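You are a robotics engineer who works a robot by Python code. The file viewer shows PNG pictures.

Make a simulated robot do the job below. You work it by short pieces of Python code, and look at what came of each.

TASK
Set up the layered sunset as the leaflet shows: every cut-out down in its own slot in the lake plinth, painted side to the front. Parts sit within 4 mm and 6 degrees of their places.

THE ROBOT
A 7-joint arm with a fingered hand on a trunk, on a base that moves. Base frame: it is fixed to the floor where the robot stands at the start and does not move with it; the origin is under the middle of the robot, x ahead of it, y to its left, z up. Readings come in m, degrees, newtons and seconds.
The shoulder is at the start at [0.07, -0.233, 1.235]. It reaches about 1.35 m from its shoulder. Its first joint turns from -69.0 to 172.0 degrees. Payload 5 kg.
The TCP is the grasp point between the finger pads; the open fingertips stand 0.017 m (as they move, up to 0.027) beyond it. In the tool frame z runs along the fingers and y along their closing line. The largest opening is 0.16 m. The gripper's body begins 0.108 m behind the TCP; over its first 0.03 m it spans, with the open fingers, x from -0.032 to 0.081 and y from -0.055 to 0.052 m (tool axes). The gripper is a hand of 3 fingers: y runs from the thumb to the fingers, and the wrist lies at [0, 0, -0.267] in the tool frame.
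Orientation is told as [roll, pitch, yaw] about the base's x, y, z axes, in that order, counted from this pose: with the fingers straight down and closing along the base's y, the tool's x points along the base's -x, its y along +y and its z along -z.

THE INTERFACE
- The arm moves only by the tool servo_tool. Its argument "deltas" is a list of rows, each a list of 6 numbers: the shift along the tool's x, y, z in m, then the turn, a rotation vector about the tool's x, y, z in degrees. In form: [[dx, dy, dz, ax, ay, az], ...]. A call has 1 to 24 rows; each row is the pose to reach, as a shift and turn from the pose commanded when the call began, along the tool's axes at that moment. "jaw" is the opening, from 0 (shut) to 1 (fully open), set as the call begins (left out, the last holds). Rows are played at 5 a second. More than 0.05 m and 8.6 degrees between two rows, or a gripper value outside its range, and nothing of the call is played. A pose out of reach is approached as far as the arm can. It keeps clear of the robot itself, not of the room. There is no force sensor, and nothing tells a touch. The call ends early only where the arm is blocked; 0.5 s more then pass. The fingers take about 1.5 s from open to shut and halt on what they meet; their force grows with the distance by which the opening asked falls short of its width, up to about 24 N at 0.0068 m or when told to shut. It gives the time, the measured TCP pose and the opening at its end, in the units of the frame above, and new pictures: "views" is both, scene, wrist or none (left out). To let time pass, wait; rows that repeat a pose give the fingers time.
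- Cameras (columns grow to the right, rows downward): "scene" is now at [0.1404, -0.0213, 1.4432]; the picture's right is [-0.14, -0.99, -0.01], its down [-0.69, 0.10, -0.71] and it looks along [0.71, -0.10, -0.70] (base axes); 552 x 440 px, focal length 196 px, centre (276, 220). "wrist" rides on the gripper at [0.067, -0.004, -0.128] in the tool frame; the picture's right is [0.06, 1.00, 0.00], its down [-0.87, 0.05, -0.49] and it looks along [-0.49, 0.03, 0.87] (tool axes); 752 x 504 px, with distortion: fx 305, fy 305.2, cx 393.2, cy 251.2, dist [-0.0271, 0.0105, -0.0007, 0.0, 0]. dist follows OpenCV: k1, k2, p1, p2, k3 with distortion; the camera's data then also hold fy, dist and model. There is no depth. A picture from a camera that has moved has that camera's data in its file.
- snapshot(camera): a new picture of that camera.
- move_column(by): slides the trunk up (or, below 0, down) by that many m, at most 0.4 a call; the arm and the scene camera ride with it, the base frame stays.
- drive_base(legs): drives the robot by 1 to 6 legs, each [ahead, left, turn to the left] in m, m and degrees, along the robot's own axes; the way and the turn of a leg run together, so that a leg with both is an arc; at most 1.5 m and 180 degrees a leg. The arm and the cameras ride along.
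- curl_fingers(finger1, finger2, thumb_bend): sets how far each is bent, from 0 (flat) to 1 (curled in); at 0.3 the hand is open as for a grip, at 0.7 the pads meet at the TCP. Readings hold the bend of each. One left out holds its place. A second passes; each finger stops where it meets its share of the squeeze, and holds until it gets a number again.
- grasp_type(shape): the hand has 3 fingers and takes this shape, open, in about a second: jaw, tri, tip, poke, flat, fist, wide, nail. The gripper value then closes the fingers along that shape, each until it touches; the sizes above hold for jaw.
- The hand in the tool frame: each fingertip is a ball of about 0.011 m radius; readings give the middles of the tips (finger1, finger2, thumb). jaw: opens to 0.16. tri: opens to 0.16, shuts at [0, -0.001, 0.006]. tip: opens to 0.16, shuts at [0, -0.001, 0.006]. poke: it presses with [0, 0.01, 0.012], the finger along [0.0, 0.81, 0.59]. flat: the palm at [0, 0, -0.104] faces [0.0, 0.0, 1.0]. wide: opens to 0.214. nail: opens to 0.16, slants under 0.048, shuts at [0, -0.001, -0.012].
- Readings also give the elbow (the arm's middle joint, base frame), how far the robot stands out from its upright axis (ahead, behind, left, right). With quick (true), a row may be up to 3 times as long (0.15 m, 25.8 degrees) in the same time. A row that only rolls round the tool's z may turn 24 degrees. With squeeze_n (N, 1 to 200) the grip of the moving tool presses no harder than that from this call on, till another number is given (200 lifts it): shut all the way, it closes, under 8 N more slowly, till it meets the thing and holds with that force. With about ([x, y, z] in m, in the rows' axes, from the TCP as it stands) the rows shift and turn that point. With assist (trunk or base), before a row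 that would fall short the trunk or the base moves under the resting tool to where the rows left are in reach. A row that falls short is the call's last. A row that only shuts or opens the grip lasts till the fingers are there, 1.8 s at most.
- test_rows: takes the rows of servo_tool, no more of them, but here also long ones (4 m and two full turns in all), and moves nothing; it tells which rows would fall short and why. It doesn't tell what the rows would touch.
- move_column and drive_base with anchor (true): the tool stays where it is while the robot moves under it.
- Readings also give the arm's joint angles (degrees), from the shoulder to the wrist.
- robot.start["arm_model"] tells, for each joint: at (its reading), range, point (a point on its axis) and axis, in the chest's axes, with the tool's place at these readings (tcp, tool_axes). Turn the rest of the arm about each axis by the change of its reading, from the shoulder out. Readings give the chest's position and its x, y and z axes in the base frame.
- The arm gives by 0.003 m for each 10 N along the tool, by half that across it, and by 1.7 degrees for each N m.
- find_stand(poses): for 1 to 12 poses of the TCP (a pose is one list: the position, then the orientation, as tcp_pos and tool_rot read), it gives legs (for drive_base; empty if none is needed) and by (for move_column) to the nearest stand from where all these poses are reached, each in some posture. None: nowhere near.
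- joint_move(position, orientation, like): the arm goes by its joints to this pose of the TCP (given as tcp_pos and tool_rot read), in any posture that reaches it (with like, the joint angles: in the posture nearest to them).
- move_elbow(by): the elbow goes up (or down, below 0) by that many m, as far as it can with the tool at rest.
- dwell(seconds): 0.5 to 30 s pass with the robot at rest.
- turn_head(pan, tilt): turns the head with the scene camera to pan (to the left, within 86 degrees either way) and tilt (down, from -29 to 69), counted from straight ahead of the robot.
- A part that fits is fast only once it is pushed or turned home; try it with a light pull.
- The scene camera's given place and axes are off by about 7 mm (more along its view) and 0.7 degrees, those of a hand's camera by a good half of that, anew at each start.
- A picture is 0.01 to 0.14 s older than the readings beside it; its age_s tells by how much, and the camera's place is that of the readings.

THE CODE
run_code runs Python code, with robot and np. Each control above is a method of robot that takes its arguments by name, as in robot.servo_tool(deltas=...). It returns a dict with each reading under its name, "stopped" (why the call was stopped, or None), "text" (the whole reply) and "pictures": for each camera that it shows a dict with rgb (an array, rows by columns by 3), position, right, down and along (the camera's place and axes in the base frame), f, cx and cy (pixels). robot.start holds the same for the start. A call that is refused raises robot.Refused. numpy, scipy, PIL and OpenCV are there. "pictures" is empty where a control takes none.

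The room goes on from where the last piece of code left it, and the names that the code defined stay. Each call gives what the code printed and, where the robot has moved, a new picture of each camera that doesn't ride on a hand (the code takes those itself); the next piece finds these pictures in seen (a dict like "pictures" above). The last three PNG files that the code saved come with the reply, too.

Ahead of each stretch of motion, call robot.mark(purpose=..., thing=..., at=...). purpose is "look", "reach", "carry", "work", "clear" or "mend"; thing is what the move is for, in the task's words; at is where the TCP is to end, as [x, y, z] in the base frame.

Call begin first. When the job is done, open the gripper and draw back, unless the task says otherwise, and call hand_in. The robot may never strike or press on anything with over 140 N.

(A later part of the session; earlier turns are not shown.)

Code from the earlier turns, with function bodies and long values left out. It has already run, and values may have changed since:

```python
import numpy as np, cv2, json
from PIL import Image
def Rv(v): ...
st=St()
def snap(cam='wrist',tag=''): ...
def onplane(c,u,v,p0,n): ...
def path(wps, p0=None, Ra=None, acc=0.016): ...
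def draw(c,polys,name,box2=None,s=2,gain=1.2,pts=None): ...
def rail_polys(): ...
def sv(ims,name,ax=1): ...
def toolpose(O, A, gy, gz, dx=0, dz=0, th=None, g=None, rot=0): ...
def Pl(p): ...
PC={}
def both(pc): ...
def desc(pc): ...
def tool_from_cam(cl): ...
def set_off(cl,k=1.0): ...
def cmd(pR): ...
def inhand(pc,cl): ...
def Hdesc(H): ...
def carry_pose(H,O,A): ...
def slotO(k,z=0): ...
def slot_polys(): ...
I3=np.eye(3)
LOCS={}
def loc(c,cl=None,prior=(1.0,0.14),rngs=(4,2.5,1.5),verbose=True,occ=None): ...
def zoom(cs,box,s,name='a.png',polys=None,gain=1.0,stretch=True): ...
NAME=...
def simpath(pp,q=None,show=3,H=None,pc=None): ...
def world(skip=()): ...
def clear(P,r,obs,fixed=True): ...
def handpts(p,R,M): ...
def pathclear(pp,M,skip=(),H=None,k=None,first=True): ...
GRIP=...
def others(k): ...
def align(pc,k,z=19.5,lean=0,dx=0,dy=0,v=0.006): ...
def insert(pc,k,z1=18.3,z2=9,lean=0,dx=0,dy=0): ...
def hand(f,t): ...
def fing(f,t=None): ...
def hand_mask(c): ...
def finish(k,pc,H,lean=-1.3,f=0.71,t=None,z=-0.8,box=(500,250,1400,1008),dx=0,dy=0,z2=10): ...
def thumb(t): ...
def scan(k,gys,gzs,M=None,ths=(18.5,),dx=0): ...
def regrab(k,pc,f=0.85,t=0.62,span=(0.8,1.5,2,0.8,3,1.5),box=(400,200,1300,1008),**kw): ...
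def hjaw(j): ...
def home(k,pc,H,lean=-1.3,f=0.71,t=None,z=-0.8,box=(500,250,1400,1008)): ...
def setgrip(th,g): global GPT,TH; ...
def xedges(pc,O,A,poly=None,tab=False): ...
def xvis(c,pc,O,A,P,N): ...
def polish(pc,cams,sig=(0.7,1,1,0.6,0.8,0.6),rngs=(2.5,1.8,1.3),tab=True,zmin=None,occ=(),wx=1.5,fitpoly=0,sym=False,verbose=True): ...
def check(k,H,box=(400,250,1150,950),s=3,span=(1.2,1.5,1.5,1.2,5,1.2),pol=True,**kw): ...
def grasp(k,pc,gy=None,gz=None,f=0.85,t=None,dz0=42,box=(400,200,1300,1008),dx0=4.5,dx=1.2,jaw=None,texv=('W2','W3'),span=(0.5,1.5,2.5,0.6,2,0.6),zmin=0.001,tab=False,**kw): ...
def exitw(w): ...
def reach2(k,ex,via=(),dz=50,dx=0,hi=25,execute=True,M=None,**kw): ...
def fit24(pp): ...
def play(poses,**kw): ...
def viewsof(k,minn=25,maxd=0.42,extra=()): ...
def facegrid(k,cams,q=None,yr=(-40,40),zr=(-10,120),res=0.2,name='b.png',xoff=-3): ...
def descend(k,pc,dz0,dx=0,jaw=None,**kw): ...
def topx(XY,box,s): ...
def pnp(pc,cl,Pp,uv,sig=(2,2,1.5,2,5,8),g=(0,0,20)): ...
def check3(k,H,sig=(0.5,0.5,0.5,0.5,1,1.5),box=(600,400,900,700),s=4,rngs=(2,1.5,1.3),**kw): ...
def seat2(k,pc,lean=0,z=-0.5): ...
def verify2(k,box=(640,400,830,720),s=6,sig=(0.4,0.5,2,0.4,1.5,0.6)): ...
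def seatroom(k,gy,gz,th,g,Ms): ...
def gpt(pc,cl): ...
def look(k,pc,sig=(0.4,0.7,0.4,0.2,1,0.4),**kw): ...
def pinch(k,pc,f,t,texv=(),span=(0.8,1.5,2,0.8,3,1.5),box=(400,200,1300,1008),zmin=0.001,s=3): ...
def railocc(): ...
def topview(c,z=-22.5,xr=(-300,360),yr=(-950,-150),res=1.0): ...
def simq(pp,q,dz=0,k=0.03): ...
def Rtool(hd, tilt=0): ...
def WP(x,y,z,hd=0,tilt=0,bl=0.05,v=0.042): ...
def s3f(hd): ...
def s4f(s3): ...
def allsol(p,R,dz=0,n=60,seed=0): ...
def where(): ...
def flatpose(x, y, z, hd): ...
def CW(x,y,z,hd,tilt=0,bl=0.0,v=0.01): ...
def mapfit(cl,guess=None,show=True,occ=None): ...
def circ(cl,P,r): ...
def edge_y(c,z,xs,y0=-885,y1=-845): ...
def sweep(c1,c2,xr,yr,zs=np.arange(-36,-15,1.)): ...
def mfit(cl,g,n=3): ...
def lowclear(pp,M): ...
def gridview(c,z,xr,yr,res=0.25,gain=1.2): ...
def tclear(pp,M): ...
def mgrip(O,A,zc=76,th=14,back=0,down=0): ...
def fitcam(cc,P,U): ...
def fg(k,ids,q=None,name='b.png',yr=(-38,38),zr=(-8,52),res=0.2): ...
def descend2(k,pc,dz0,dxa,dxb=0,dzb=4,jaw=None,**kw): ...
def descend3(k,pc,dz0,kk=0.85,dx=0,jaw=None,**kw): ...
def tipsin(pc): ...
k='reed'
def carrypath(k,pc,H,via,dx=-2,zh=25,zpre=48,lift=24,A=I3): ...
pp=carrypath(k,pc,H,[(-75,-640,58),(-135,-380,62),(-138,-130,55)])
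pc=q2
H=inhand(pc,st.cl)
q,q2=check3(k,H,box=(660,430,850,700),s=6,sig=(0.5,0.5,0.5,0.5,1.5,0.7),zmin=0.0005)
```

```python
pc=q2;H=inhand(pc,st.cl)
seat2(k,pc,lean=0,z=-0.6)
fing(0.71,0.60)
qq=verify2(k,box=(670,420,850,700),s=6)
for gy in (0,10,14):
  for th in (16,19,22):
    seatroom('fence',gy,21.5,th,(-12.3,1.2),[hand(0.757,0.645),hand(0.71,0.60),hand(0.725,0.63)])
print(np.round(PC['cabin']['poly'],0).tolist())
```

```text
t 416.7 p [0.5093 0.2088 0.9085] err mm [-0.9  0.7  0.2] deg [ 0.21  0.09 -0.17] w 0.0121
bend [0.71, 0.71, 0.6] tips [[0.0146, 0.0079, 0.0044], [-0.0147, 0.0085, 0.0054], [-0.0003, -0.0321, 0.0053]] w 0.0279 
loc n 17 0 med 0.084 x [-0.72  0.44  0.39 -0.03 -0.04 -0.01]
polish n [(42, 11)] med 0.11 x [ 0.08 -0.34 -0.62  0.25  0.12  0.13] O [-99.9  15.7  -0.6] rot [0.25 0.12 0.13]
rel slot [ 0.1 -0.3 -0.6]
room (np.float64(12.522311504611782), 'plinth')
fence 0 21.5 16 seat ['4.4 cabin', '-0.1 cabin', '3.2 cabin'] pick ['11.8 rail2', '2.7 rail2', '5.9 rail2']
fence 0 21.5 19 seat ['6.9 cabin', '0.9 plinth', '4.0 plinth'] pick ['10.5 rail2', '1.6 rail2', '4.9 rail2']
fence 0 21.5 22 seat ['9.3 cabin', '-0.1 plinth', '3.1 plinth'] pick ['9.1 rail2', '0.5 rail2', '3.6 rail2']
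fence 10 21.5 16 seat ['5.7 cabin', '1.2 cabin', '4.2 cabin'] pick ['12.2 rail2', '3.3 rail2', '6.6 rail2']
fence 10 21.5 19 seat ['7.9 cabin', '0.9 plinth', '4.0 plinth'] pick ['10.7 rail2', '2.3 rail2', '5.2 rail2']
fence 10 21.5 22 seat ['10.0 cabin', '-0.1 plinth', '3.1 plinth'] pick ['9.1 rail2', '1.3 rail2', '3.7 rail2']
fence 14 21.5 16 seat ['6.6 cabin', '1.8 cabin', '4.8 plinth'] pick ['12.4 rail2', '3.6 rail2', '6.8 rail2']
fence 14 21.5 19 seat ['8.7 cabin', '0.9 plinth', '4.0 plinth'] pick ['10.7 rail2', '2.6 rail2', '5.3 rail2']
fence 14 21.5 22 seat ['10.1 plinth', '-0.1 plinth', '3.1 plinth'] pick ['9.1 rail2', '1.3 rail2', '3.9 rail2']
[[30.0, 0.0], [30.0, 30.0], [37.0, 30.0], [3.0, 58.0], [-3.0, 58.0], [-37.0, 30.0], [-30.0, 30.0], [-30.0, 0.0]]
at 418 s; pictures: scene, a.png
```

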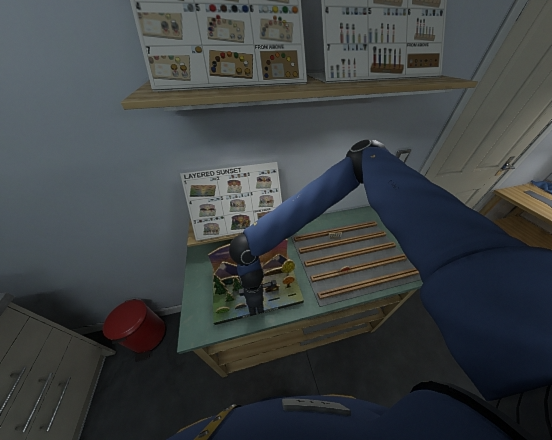

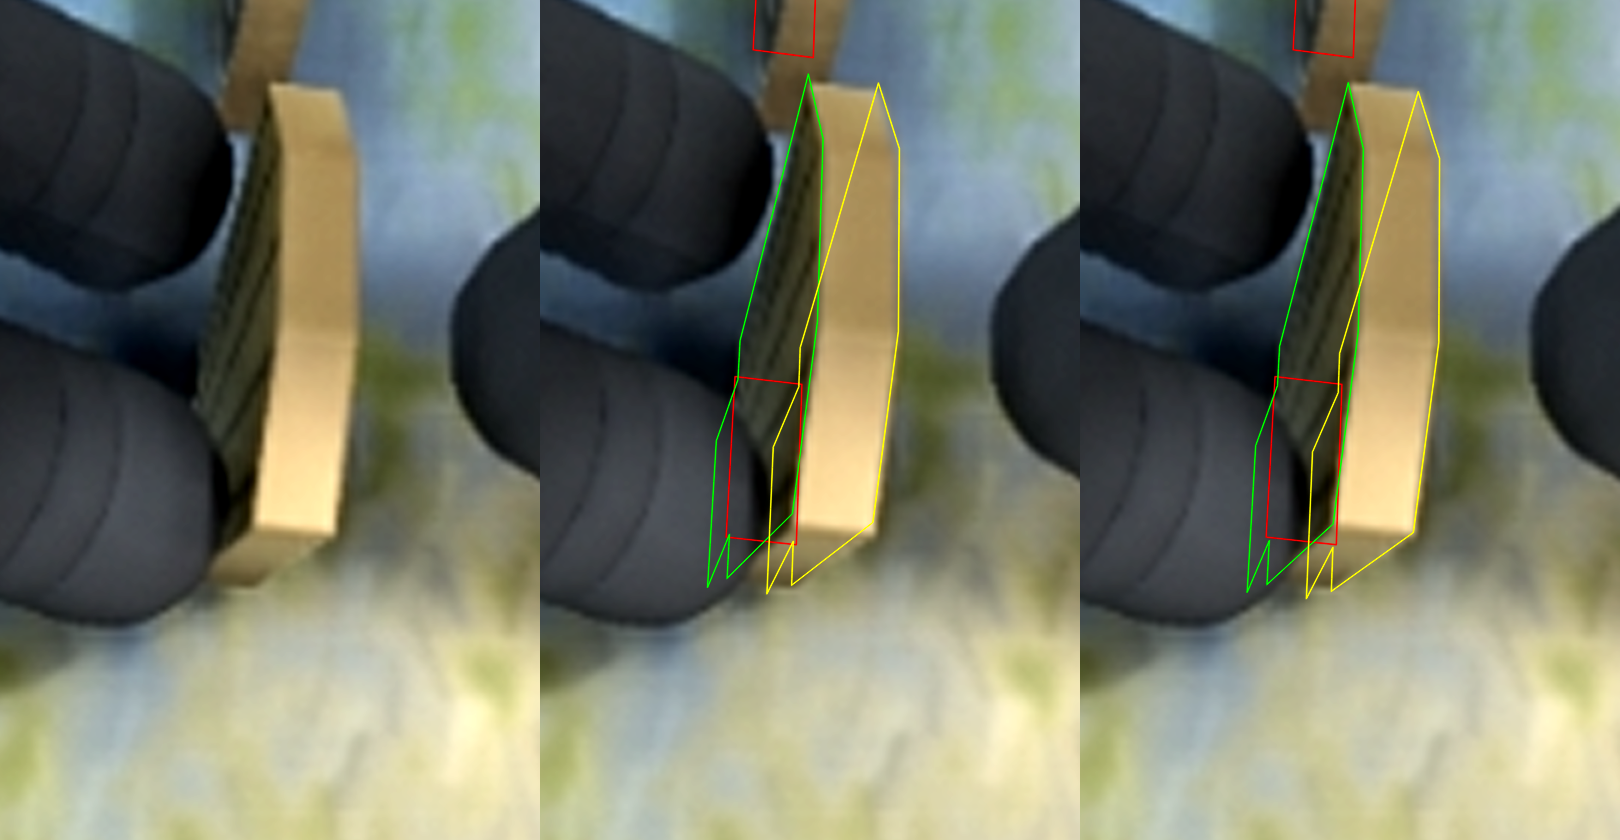

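```python
k='fence';setgrip(17,(-12.3,1.2));GRIP[k]=(10,20.7)
HOPEN=hand(0.71,0.60)
seatroom(k,10,20.7,17,(-12.3,1.2),[hand(0.757,0.645),HOPEN,hand(0.725,0.63)])
ex=[(0,0,34,0.01,0.012),(-28,-25,52,0.025,0.03)]
pp=reach2(k,ex,via=[(-135,-210,95,0.3),(-60,-360,110,0.7)],dz=42,hi=25,execute=False)
q_=simpath(pp,show=4)
```

```text
fence 10 20.7 17 seat ['6.2 cabin', '0.8 plinth', '3.8 plinth'] pick ['11.0 rail2', '2.3 rail2', '5.4 rail2']
hand  0:-0reed 1:-0reed 2:4reed 3:19reed 20:19fence
21 every row is in reach
fingertips at the 
0 [  87   15 -119  123  -66  -26    8] 0.0 tcp [-105.   15.   41.] low 30 elb [ -30. -360.  576.] wr [-110.   17.  395.] 
4 [  91   21 -121  132  -67  -27   11] 0.0 tcp [-136.  -45.   84.] low 73 elb [ -48. -415.  614.] wr [-142.  -39.  437.] 
8 [  94   42 -126  137  -63  -32   -5] 0.0 tcp [-137. -205.   94.] low 83 elb [-167. -592.  633.] wr [-152. -210.  445.] 
12 [  97   60 -125  129  -58  -27  -27] 0.0 tcp [ -66. -347.  104.] low 93 elb [-303. -693.  642.] wr [-114. -361.  454.] 
16 [  95   58 -122  110  -53  -19  -39] 0.0 tcp [  72. -429.   92.] low 81 elb [-289. -685.  636.] wr [  -5. -436.  441.] 
20 [  91   53 -120   95  -48  -14  -46] 0.0 tcp [ 162. -472.   57.] low 46 elb [-249. -660.  613.] wr [  71. -472.  404.]
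at 418 s; pictures: scene
```

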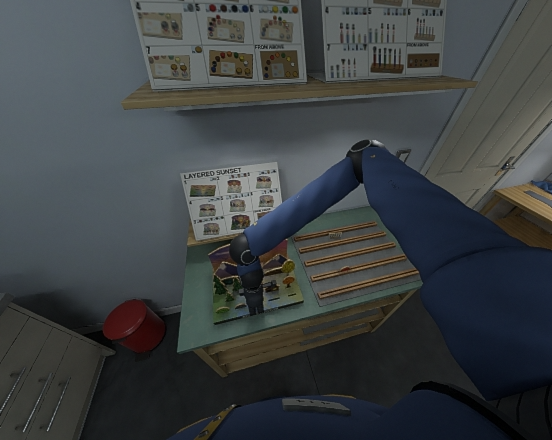

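```python
ex=[(-3.5,0,2,0.002,0.006),(-3.5,0,34,0.01,0.012),(-28,-25,52,0.025,0.03)]
pp=reach2(k,ex,via=[(-135,-210,95,0.3),(-60,-360,110,0.7)],dz=42,hi=25,execute=True)
c=snap();cl=loc(c,occ=others(k)+[PC[k]]);st.cl=cl
g=dict(PC[k]);g.pop('k',None)
pc=polish(g,[cl],(0.7,0.7,0.3,0.3,0.7,0.6),occ=railocc());st.pre=(cl,pc)
draw(cl,rail_polys()+both(pc),'a.png',(450,350,1050,850),s=4)
```

```text
hand  0:1reed 1:3reed 2:5reed 3:15reed 20:19fence
21 
t 422.3 p [ 0.824  -0.2477  0.9319] err mm [-2.3  1.3 -3.9] deg [ 0.31 -0.12  0.1 ] w 0.0288
loc n 0 239 med 0.119 x [ 0.61 -0.33  0.64 -0.01 -0.02  0.03]
polish n [(24, 1)] med 0.37 x [-0.81 -0.44 -0.12  0.13  0.06 -1.08] O [ 171.4 -484.6   -3.3] rot [  0.14   0.04 -11.48]
at 422 s; pictures: scene, a.png
```

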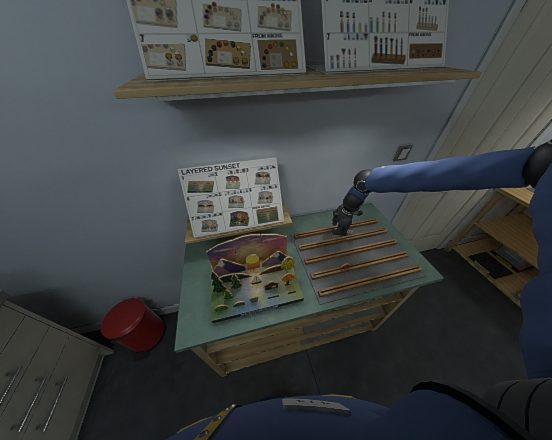

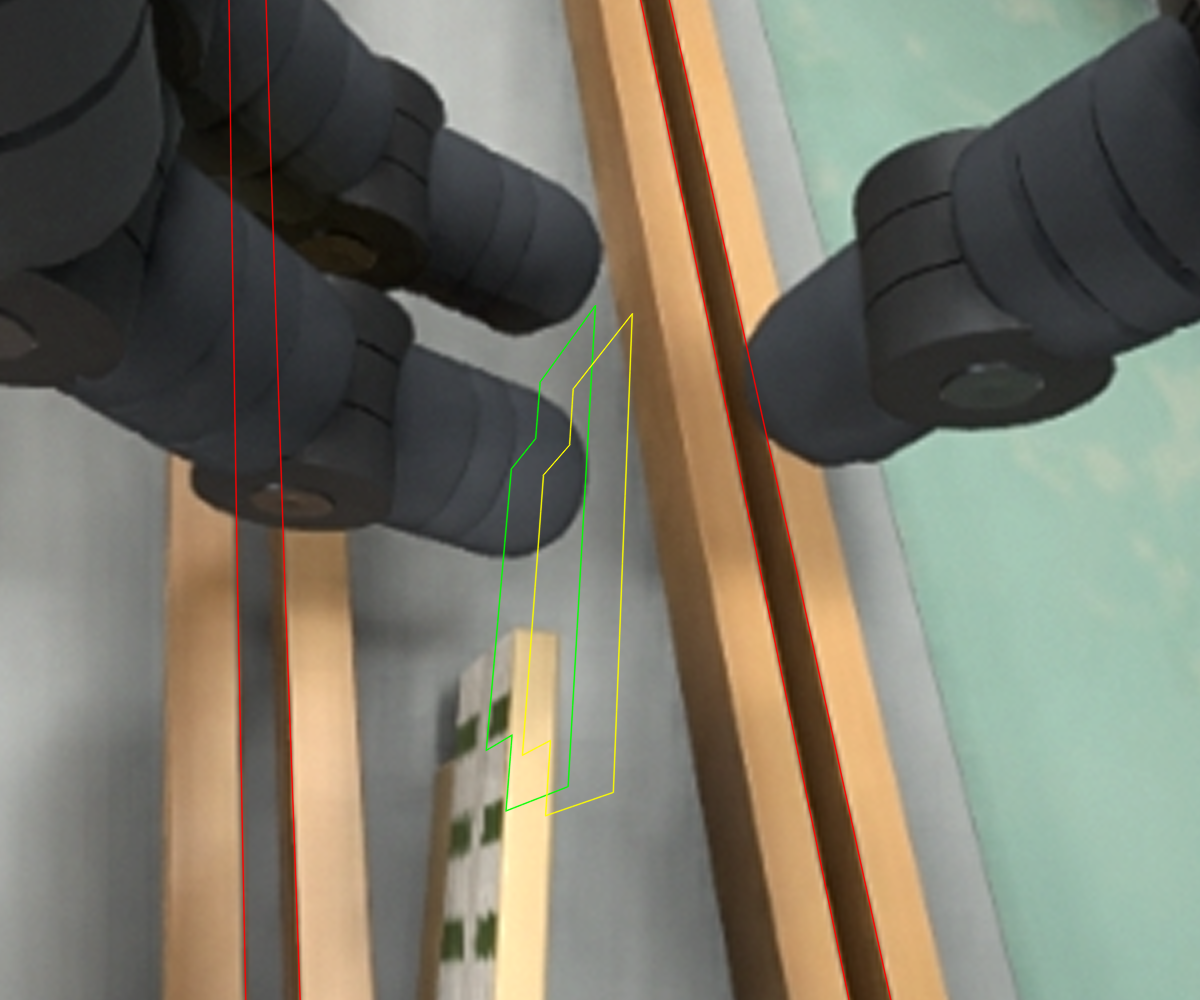

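```python
draw(cl,rail_polys()+both(PC[k]),'a.png',s=2)
p_,R_=tool_from_cam(cl);print(np.round(Pl(p_),1),np.round(Pl(st.p),1),np.round(Pl(st.mp),1),desc(PC[k]))
sv([topview(LOCS[i],z=25,xr=(120,220),yr=(-600,-400),res=0.4) for i in (90,110,117)],'b.png')
sc=robot.snapshot(camera='scene')['pictures']['scene']
Image.fromarray(sc['rgb'][180:320,270:450]).resize((1260,980),Image.BICUBIC).save('c.png')
print(st.last['text'])
```

```text
[ 160.2 -471.2   52.5] [ 162.2 -472.3   57.1] [ 160.  -470.8   53.1] O [ 172.3 -484.4   -3.2] rot [  0.01  -0.01 -10.4 ]
clock: 422.3
tcp_pos: [0.824, -0.2477, 0.9319]
tool_rot: [-17.1, -0.3, 85.6]
gripper_width: 0.0288
shape: fingers
bend: [0.71, 0.71, 0.6]
fingertips: [[0.0156, 0.0094, 0.0048], [-0.0147, 0.0085, 0.0054], [-0.0003, -0.0321, 0.0053]]
joint angles: [94.5, 53.2, -122.2, 97.5, -49.4, -13.6, -43.9]
elbow: [0.4293, -0.4823, 1.4881]
joints allow a turn about the tool's z of: [230.0, -130.0]
trunk travel left (down, up): [-0.892, 0.048]
robot x, y, heading: [-0.001, 0.1803, -0.0]
stands out: [0.89, 0.28, 0.28, 0.77]
chest position: [0.0065, 0.1752, 1.4796]
chest axes: [[1.0, 0.0015, -0.0044], [-0.0015, 1.0, 0.0052], [0.0044, -0.0052, 1.0]]
head pan, tilt: [-8.0, 44.4]
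at 422 s; pictures: a.png, b.png, c.png
```

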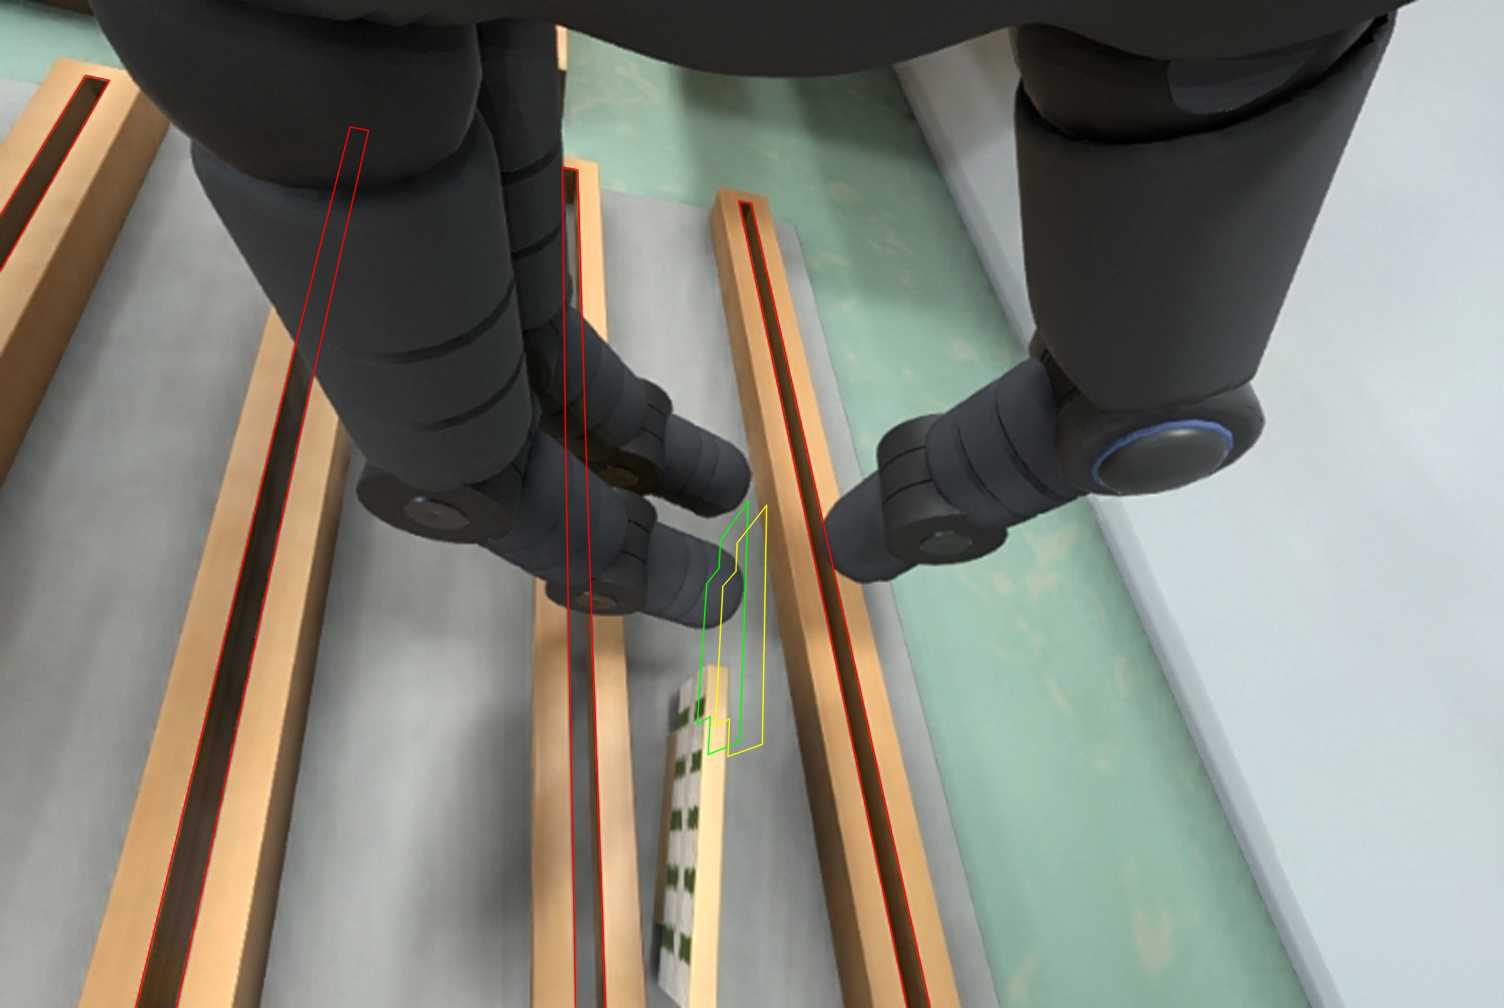

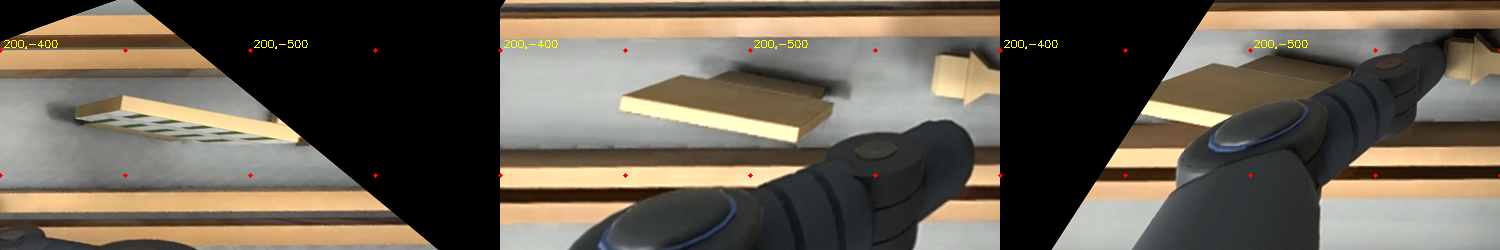

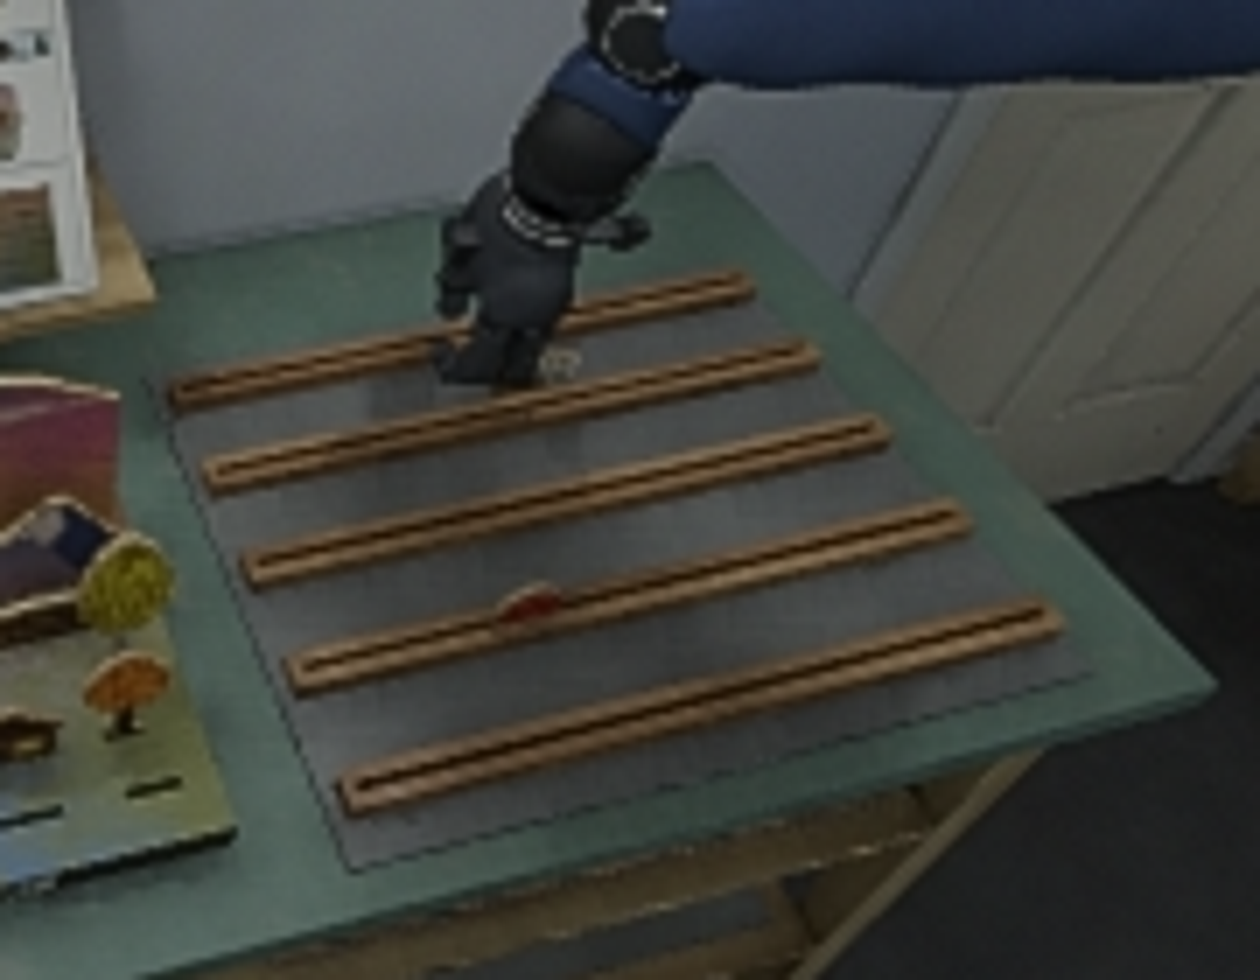

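```python
g=dict(PC[k]);g.pop('k',None)
P0=onplane(cl,*topx([(707,663)],(0,0),2)[0],[0,0,0.025],np.array([0,0,1.]));P1=onplane(cl,*topx([(688,1000)],(0,0),2)[0],[0,0,0.025],np.array([0,0,1.]));print(np.round(P0*1000,1),np.round(P1*1000,1))
d=(P0-P1)/np.linalg.norm(P0-P1);yaw=np.degrees(np.arctan2(-d[0],d[1]));print(yaw)
A_=Rv([0,0,yaw]);g['A']=A_;g['O']=P0-A_@np.array([-3,34.7,28.2])/1000
for _ in range(2): pc=polish(g if _==0 else pc,[cl],(1.5,1.5,0.4,0.3,1.5,1.5),occ=railocc(),rngs=(3,2,1.3))
zoom([cl,cl],(600,620,800,1008),5,'a.png',polys=[[],both(pc)])
c=snap();cl2=loc(c,occ=others(k)+[pc]);pc2=polish(pc,[cl2],(1.5,1.5,0.4,0.3,1.5,1.5),occ=railocc())
```

```text
[ 157.  -498.1   25. ] [ 144.8 -567.    25. ]
-10.015347131737617
polish n [(124, 3)] med 0.21 x [ 0.21  0.05 -0.42  0.38 -0.37  0.17] O [ 154.1 -532.8   -3.6] rot [ 0.34 -0.4  -9.84]
polish n [(125, 3)] med 0.2 x [ 0.08  0.09 -0.36  0.21  0.04  0.05] O [ 154.2 -532.7   -4. ] rot [ 0.55 -0.37 -9.79]
loc n 0 238 med 0.118 x [ 0.58 -0.32  0.65 -0.01 -0.02  0.03]
polish n [(122, 3)] med 0.18 x [ 0.07  0.05 -0.26  0.07  0.03  0.02] O [ 154.3 -532.6   -4.2] rot [ 0.62 -0.35 -9.77]
at 422 s; pictures: a.png
```

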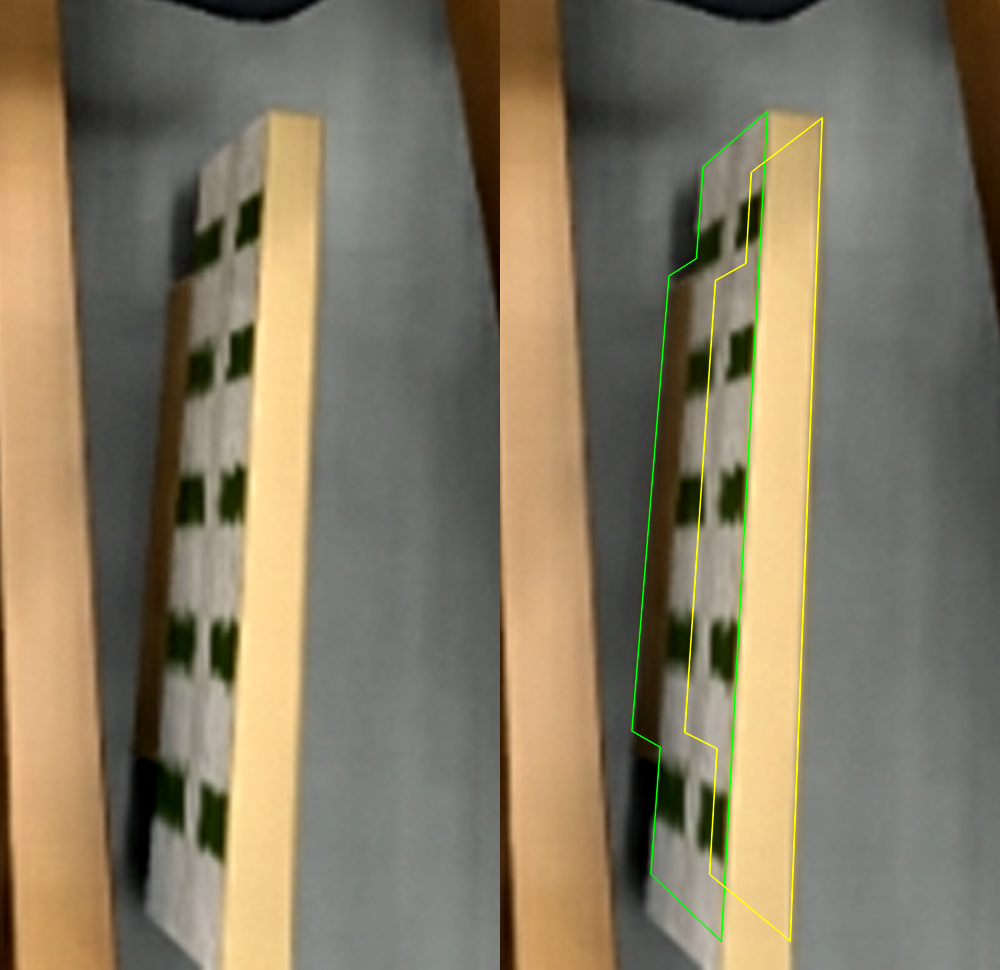

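```python
old=dict(PC[k]);old.pop('k',None)
Image.fromarray(np.concatenate([fg(k,(90,103,110),old,yr=(-48,48),zr=(-22,42),res=0.16),fg(k,(104,111,117),old,yr=(-48,48),zr=(-22,42),res=0.16)],0)).save('b.png')
Pp=[(-3,34.7,28.2),(3,34.7,28.2),(-3,34.6,0),(-2.6,24,-14.6),(-2.6,-24,-14.6),(-3,-34.6,0)]
XY=[(268,111),(323,117),(201,165),(170,288),(133,750),(146,912)]
q=pnp(pc,cl,Pp,topx(XY,(600,620),5),sig=(5,5,10,5,5,5))
```

```text
pnp [-1.68 -1.68  6.36 -0.01 -0.38  0.01] res [ 0.3  0.1 -0.2 -0.1 -0.1 -0.6 -0.   1.2  0.2 -1.2 -0.2  0.7] O [ 152.3 -534.1    2.4] rot [ 0.51 -0.75 -9.78]
at 422 s; pictures: b.png
```

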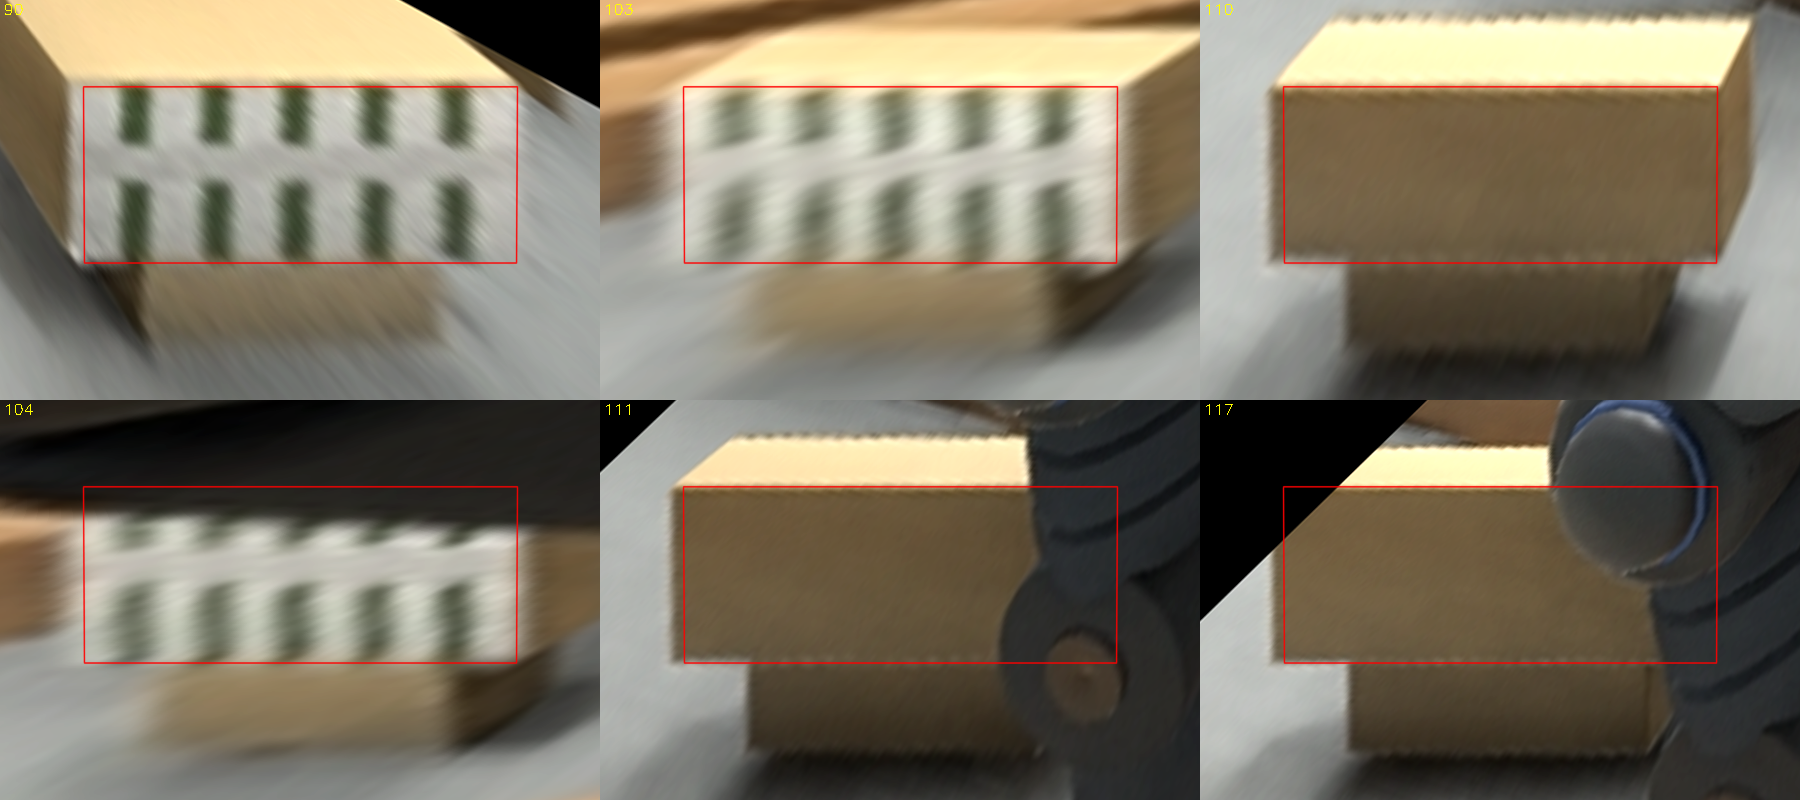

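```python
g=dict(pc,poly=[(36,0),(36,28.2),(-36,28.2),(-36,0)],O=np.array([153.9,-534.1,-3.2])/1000,A=Rv([0,0,-9.8]))
for _ in range(2): g=polish(g,[cl],(1,1,0.15,0.15,1,1),occ=railocc(),rngs=(2,1.5,1.3))
pc=g;PC[k]=dict(pc);st.pre=(cl,pc)
zoom([cl,cl],(600,620,800,1008),5,'a.png',polys=[[],both(pc)])
def seatroom2(k,gy,gz,th,g,Ms,lean=0):
    b=toolpose(slotO(k),Rv([0,lean,0]),gy,gz,th=th,g=np.array([0,*g])/1000)
    return ['%.1f %s'%clear(*handpts(*b,M),world((k,))) for M in Ms]
for gy in (0,13):
  for th,gg,Mc in ((11,(-9.3,3.5),hand(0.74,0.67)),(13,(-10.4,2.5),hand(0.745,0.66)),(15,(-11.3,1.8),hand(0.75,0.65))):
    a=toolpose(pc['O'],pc['A'],gy,20.5,th=th,g=np.array([0,*gg])/1000)
    print(gy,th,'pick',['%.1f %s'%clear(*handpts(*a,M),world((k,))) for M in (hand(0.70,0.6),hand(0.71,0.6),hand(0.72,0.6))],'seat',seatroom2(k,gy,20.5,th,gg,[Mc]),seatroom2(k,gy,20.5,th,gg,[Mc,hand(0.72,0.65)],-3))
    print('    tips',[np.round(pc['A'].T@(Pl(a[0]+a[1]@np.array([0,*t])/1000)-pc['O']*1000),1)[[0,2]].tolist() for t in ((9,5),(-32.1,5.3))])
```

```text
polish n [(138, 3)] med 0.19 x [-0.12 -0.18 -0.09  0.05 -0.44 -0.14] O [ 153.8 -534.3   -3.3] rot [ 0.02 -0.45 -9.94]
polish n [(139, 3)] med 0.2 x [ 0.02 -0.01 -0.07  0.04 -0.   -0.  ] O [ 153.8 -534.3   -3.4] rot [ 0.05 -0.45 -9.94]
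0 11 pick ['1.1 rail2', '2.9 rail2', '4.8 rail2'] seat ['1.1 cabin'] ['4.6 cabin', '2.8 cabin']
    tips [[-17.7, 15.5], [22.7, 23.1]]
0 13 pick ['-0.8 rail2', '1.1 rail2', '3.0 rail2'] seat ['2.2 cabin'] ['5.7 cabin', '4.6 plinth']
    tips [[-18.3, 13.7], [21.8, 22.7]]
0 15 pick ['-2.4 rail2', '-0.4 rail2', '1.5 rail2'] seat ['3.2 cabin'] ['6.7 cabin', '3.1 plinth']
    tips [[-18.8, 12.2], [21.0, 22.5]]
13 11 pick ['1.2 rail2', '3.0 rail2', '4.8 rail2'] seat ['3.6 cabin'] ['6.8 cabin', '4.9 cabin']
    tips [[-17.7, 15.5], [22.7, 23.1]]
13 13 pick ['-0.7 rail2', '1.1 rail2', '3.0 rail2'] seat ['4.6 cabin'] ['7.8 cabin', '4.6 plinth']
    tips [[-18.3, 13.7], [21.8, 22.7]]
13 15 pick ['-2.4 rail2', '-0.4 rail2', '1.5 rail2'] seat ['5.5 cabin'] ['8.6 cabin', '3.1 plinth']
    tips [[-18.8, 12.2], [21.0, 22.5]]
at 422 s; pictures: a.png
```

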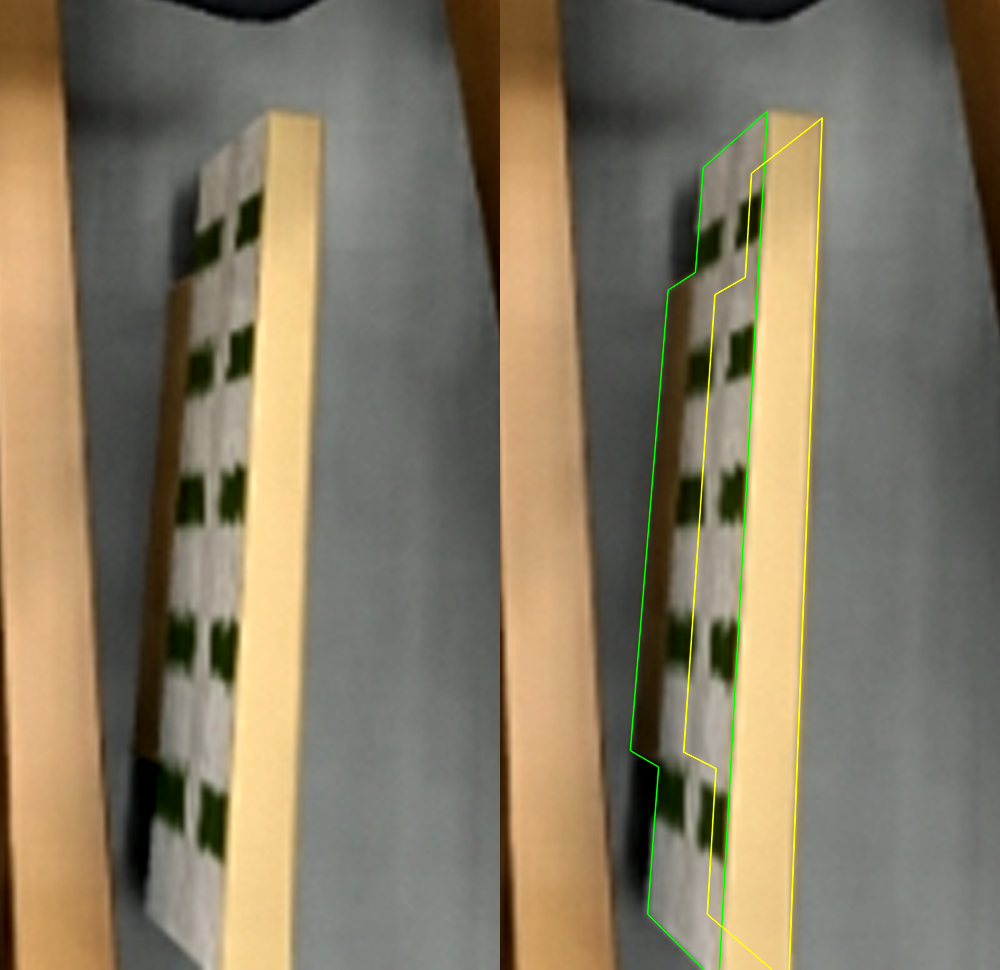

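```python
setgrip(12,(-10,3));GRIP[k]=(13,20.3)
set_off(cl,0.5)
a=cmd(toolpose(pc['O'],pc['A'],*GRIP[k],dz=32,dx=-1.5))
robot.mark(purpose='reach',thing=NAME[k],at=[float(x) for x in toolpose(pc['O'],pc['A'],*GRIP[k])[0]])
m_=cmd(toolpose(pc['O'],pc['A'],*GRIP[k],dz=42,dx=-1.5))
pp=path([m_+(0.015,0.025),a+(0,0.012)]);pathclear(pp,HOPEN)
play(pp)
c=snap();cl=loc(c,occ=others(k)+[pc]);st.cl=cl
pc=polish(pc,[cl,st.pre[0]],(1,1,0.15,0.15,1,1),occ=railocc());tipsin(pc)
draw(cl,rail_polys()+both(pc),'a.png',(450,350,1050,850),s=4)
```

```text
offset mm [ 1.1 -0.4  2.3] deg [-0.14  0.05 -0.05]
hand  0:17fence 1:18fence 2:21fence 3:15fence
t 424.2 p [ 0.8117 -0.2968  0.9284] err mm [-2.3  1.4 -2.4] deg [-0.12  0.01 -0.22] w 0.0288
loc n 0 277 med 0.123 x [-0.17  0.76  0.65 -0.04  0.04  0.12]
polish n [(110, 6), (138, 3)] med 0.23 x [ 0.02  0.09  0.01 -0.09  0.09 -0.02] O [ 153.8 -534.2   -3.3] rot [-0.03 -0.36 -9.96]
tips in piece [[-21.5, -1.3, 46.2], [-20.4, 29.0, 45.7], [19.2, 14.4, 54.4]]
at 424 s; pictures: scene, a.png
```

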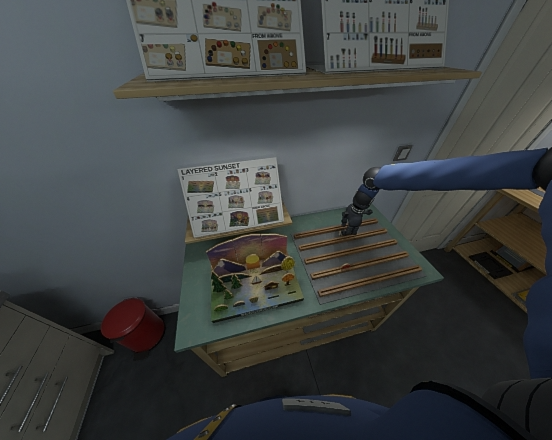

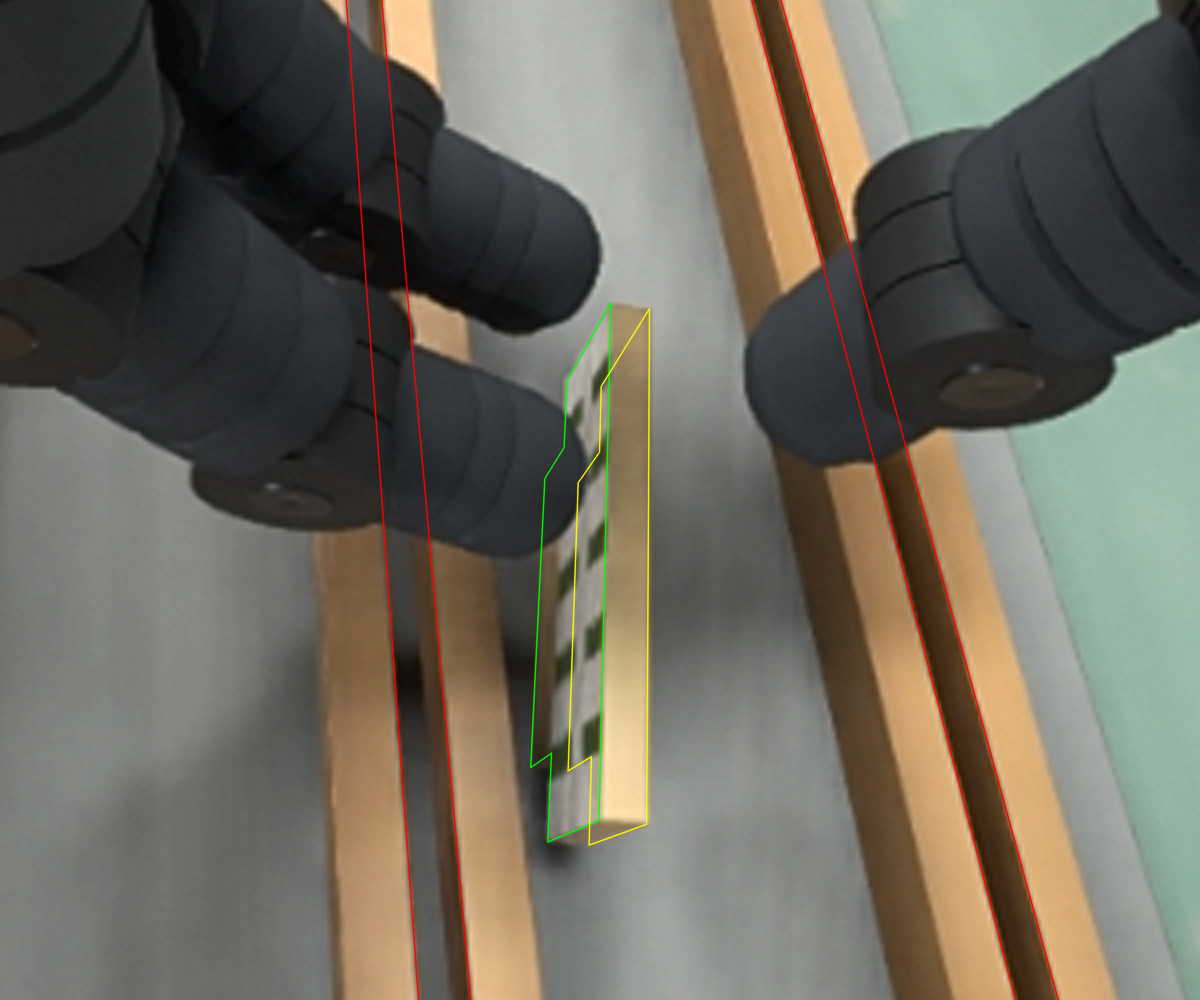

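```python
descend3(k,pc,26,kk=0.7,dx=-0.5)
pc=look(k,pc,sig=(0.5,0.7,0.2,0.2,1,0.5),occ=railocc());tipsin(pc)
draw(st.cl,both(pc),'a.png',(500,350,1100,850),s=4)
```

```text
offset mm [ 1.5 -1.4  1.8] deg [0.11 0.05 0.22]
t 425.3 p [ 0.815  -0.2957  0.8977] err mm [-0.8  3.3 -0.7] deg [-0.29 -0.18  0.03] w 0.0288
loc n 0 238 med 0.153 x [-0.23 -0.46  0.96 -0.05  0.03  0.13]
polish n [(72, 6)] med 0.16 x [ 0.1  -0.86  0.09  0.08  0.3  -0.03] O [ 153.8 -535.    -3.3] rot [ 0.08 -0.07 -9.98]
grip point in piece [-0.7 14.4 20.1] piece rot in hand [ 0.26  0.39 -0.16]
tips in piece [[-19.2, -1.2, 14.2], [-18.3, 29.1, 13.7], [21.4, 14.8, 22.6]]
at 425 s; pictures: scene, a.png
```

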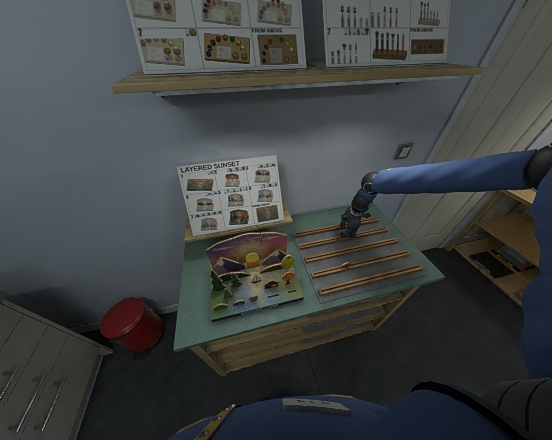

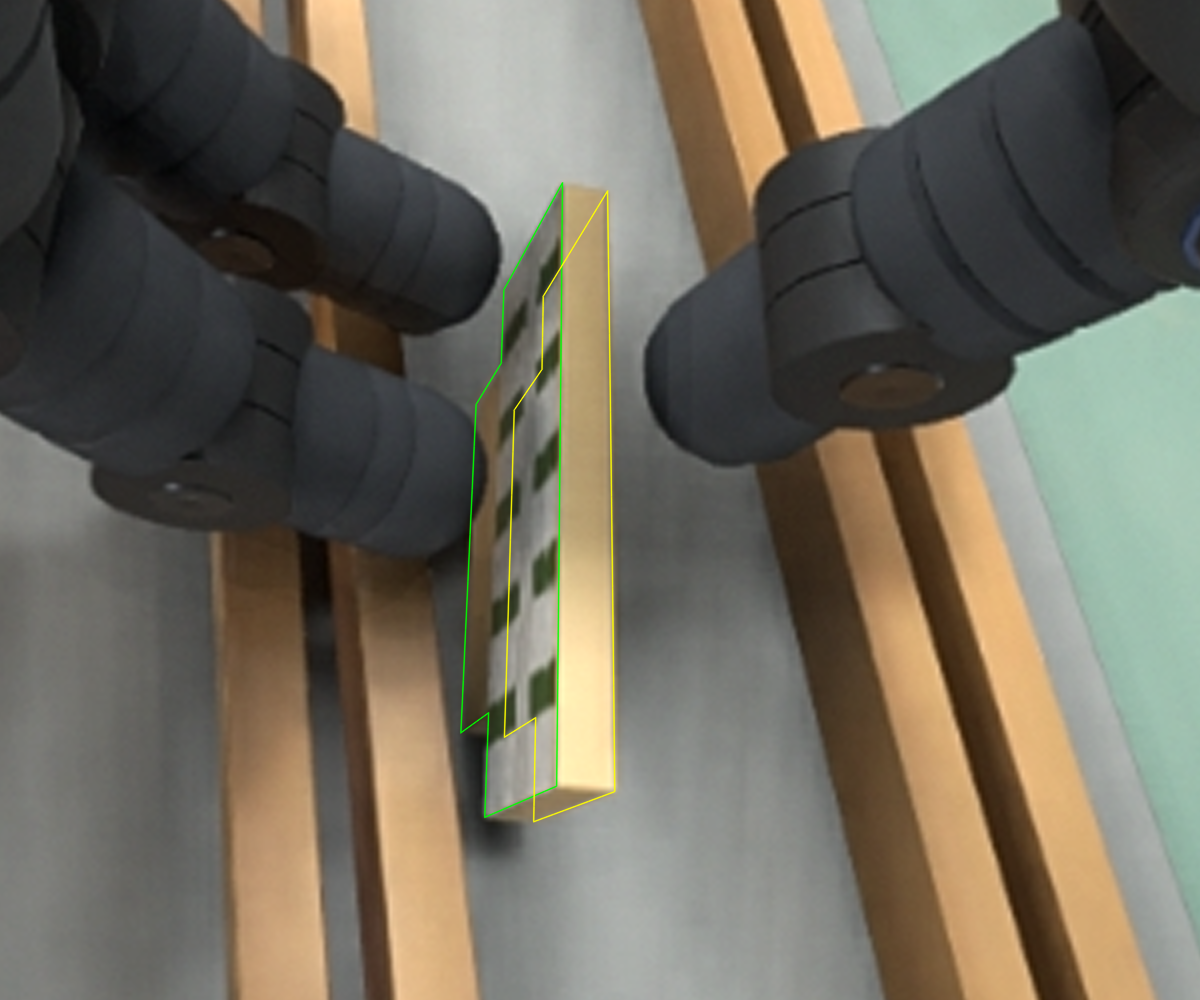

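```python
fing(0.772,0.665)
c=snap();cl=loc(c,occ=others(k)+[pc]);st.cl=cl
q=pc
for _ in range(2): q=polish(q,[cl],(1.2,0.5,0.5,0.4,4,1),rngs=(3,2,1.3),occ=railocc())
H=inhand(q,cl);print(Hdesc(H));tipsin(q)
zoom([cl,cl],(670,420,850,790),5,'a.png',polys=[[],both(q)])
```

```text
bend [0.75, 0.75, 0.67] tips [[0.0148, 0.0005, -0.0017], [-0.0152, 0.0012, -0.0013], [0.0005, -0.021, 0.0063]] w 0.0129 
loc n 0 237 med 0.155 x [-0.34 -0.46  0.99 -0.05  0.02  0.11]
polish n [(76, 6)] med 0.24 x [-0.31  0.66 -0.46  0.84 -0.42  0.25] O [ 153.6 -534.3   -3.7] rot [ 0.88 -0.56 -9.73]
polish n [(75, 6)] med 0.21 x [ 0.07  0.34 -0.4   0.75  0.11  0.23] O [ 153.7 -534.    -4.1] rot [ 1.63 -0.51 -9.49]
grip point in piece [-0.4 14.  20.7] piece rot in hand [1.84 0.1  0.3 ]
tips in piece [[-11.7, -0.6, 23.5], [-12.1, 29.4, 22.0], [11.1, 13.4, 19.8]]
at 427 s; pictures: scene, a.png
```

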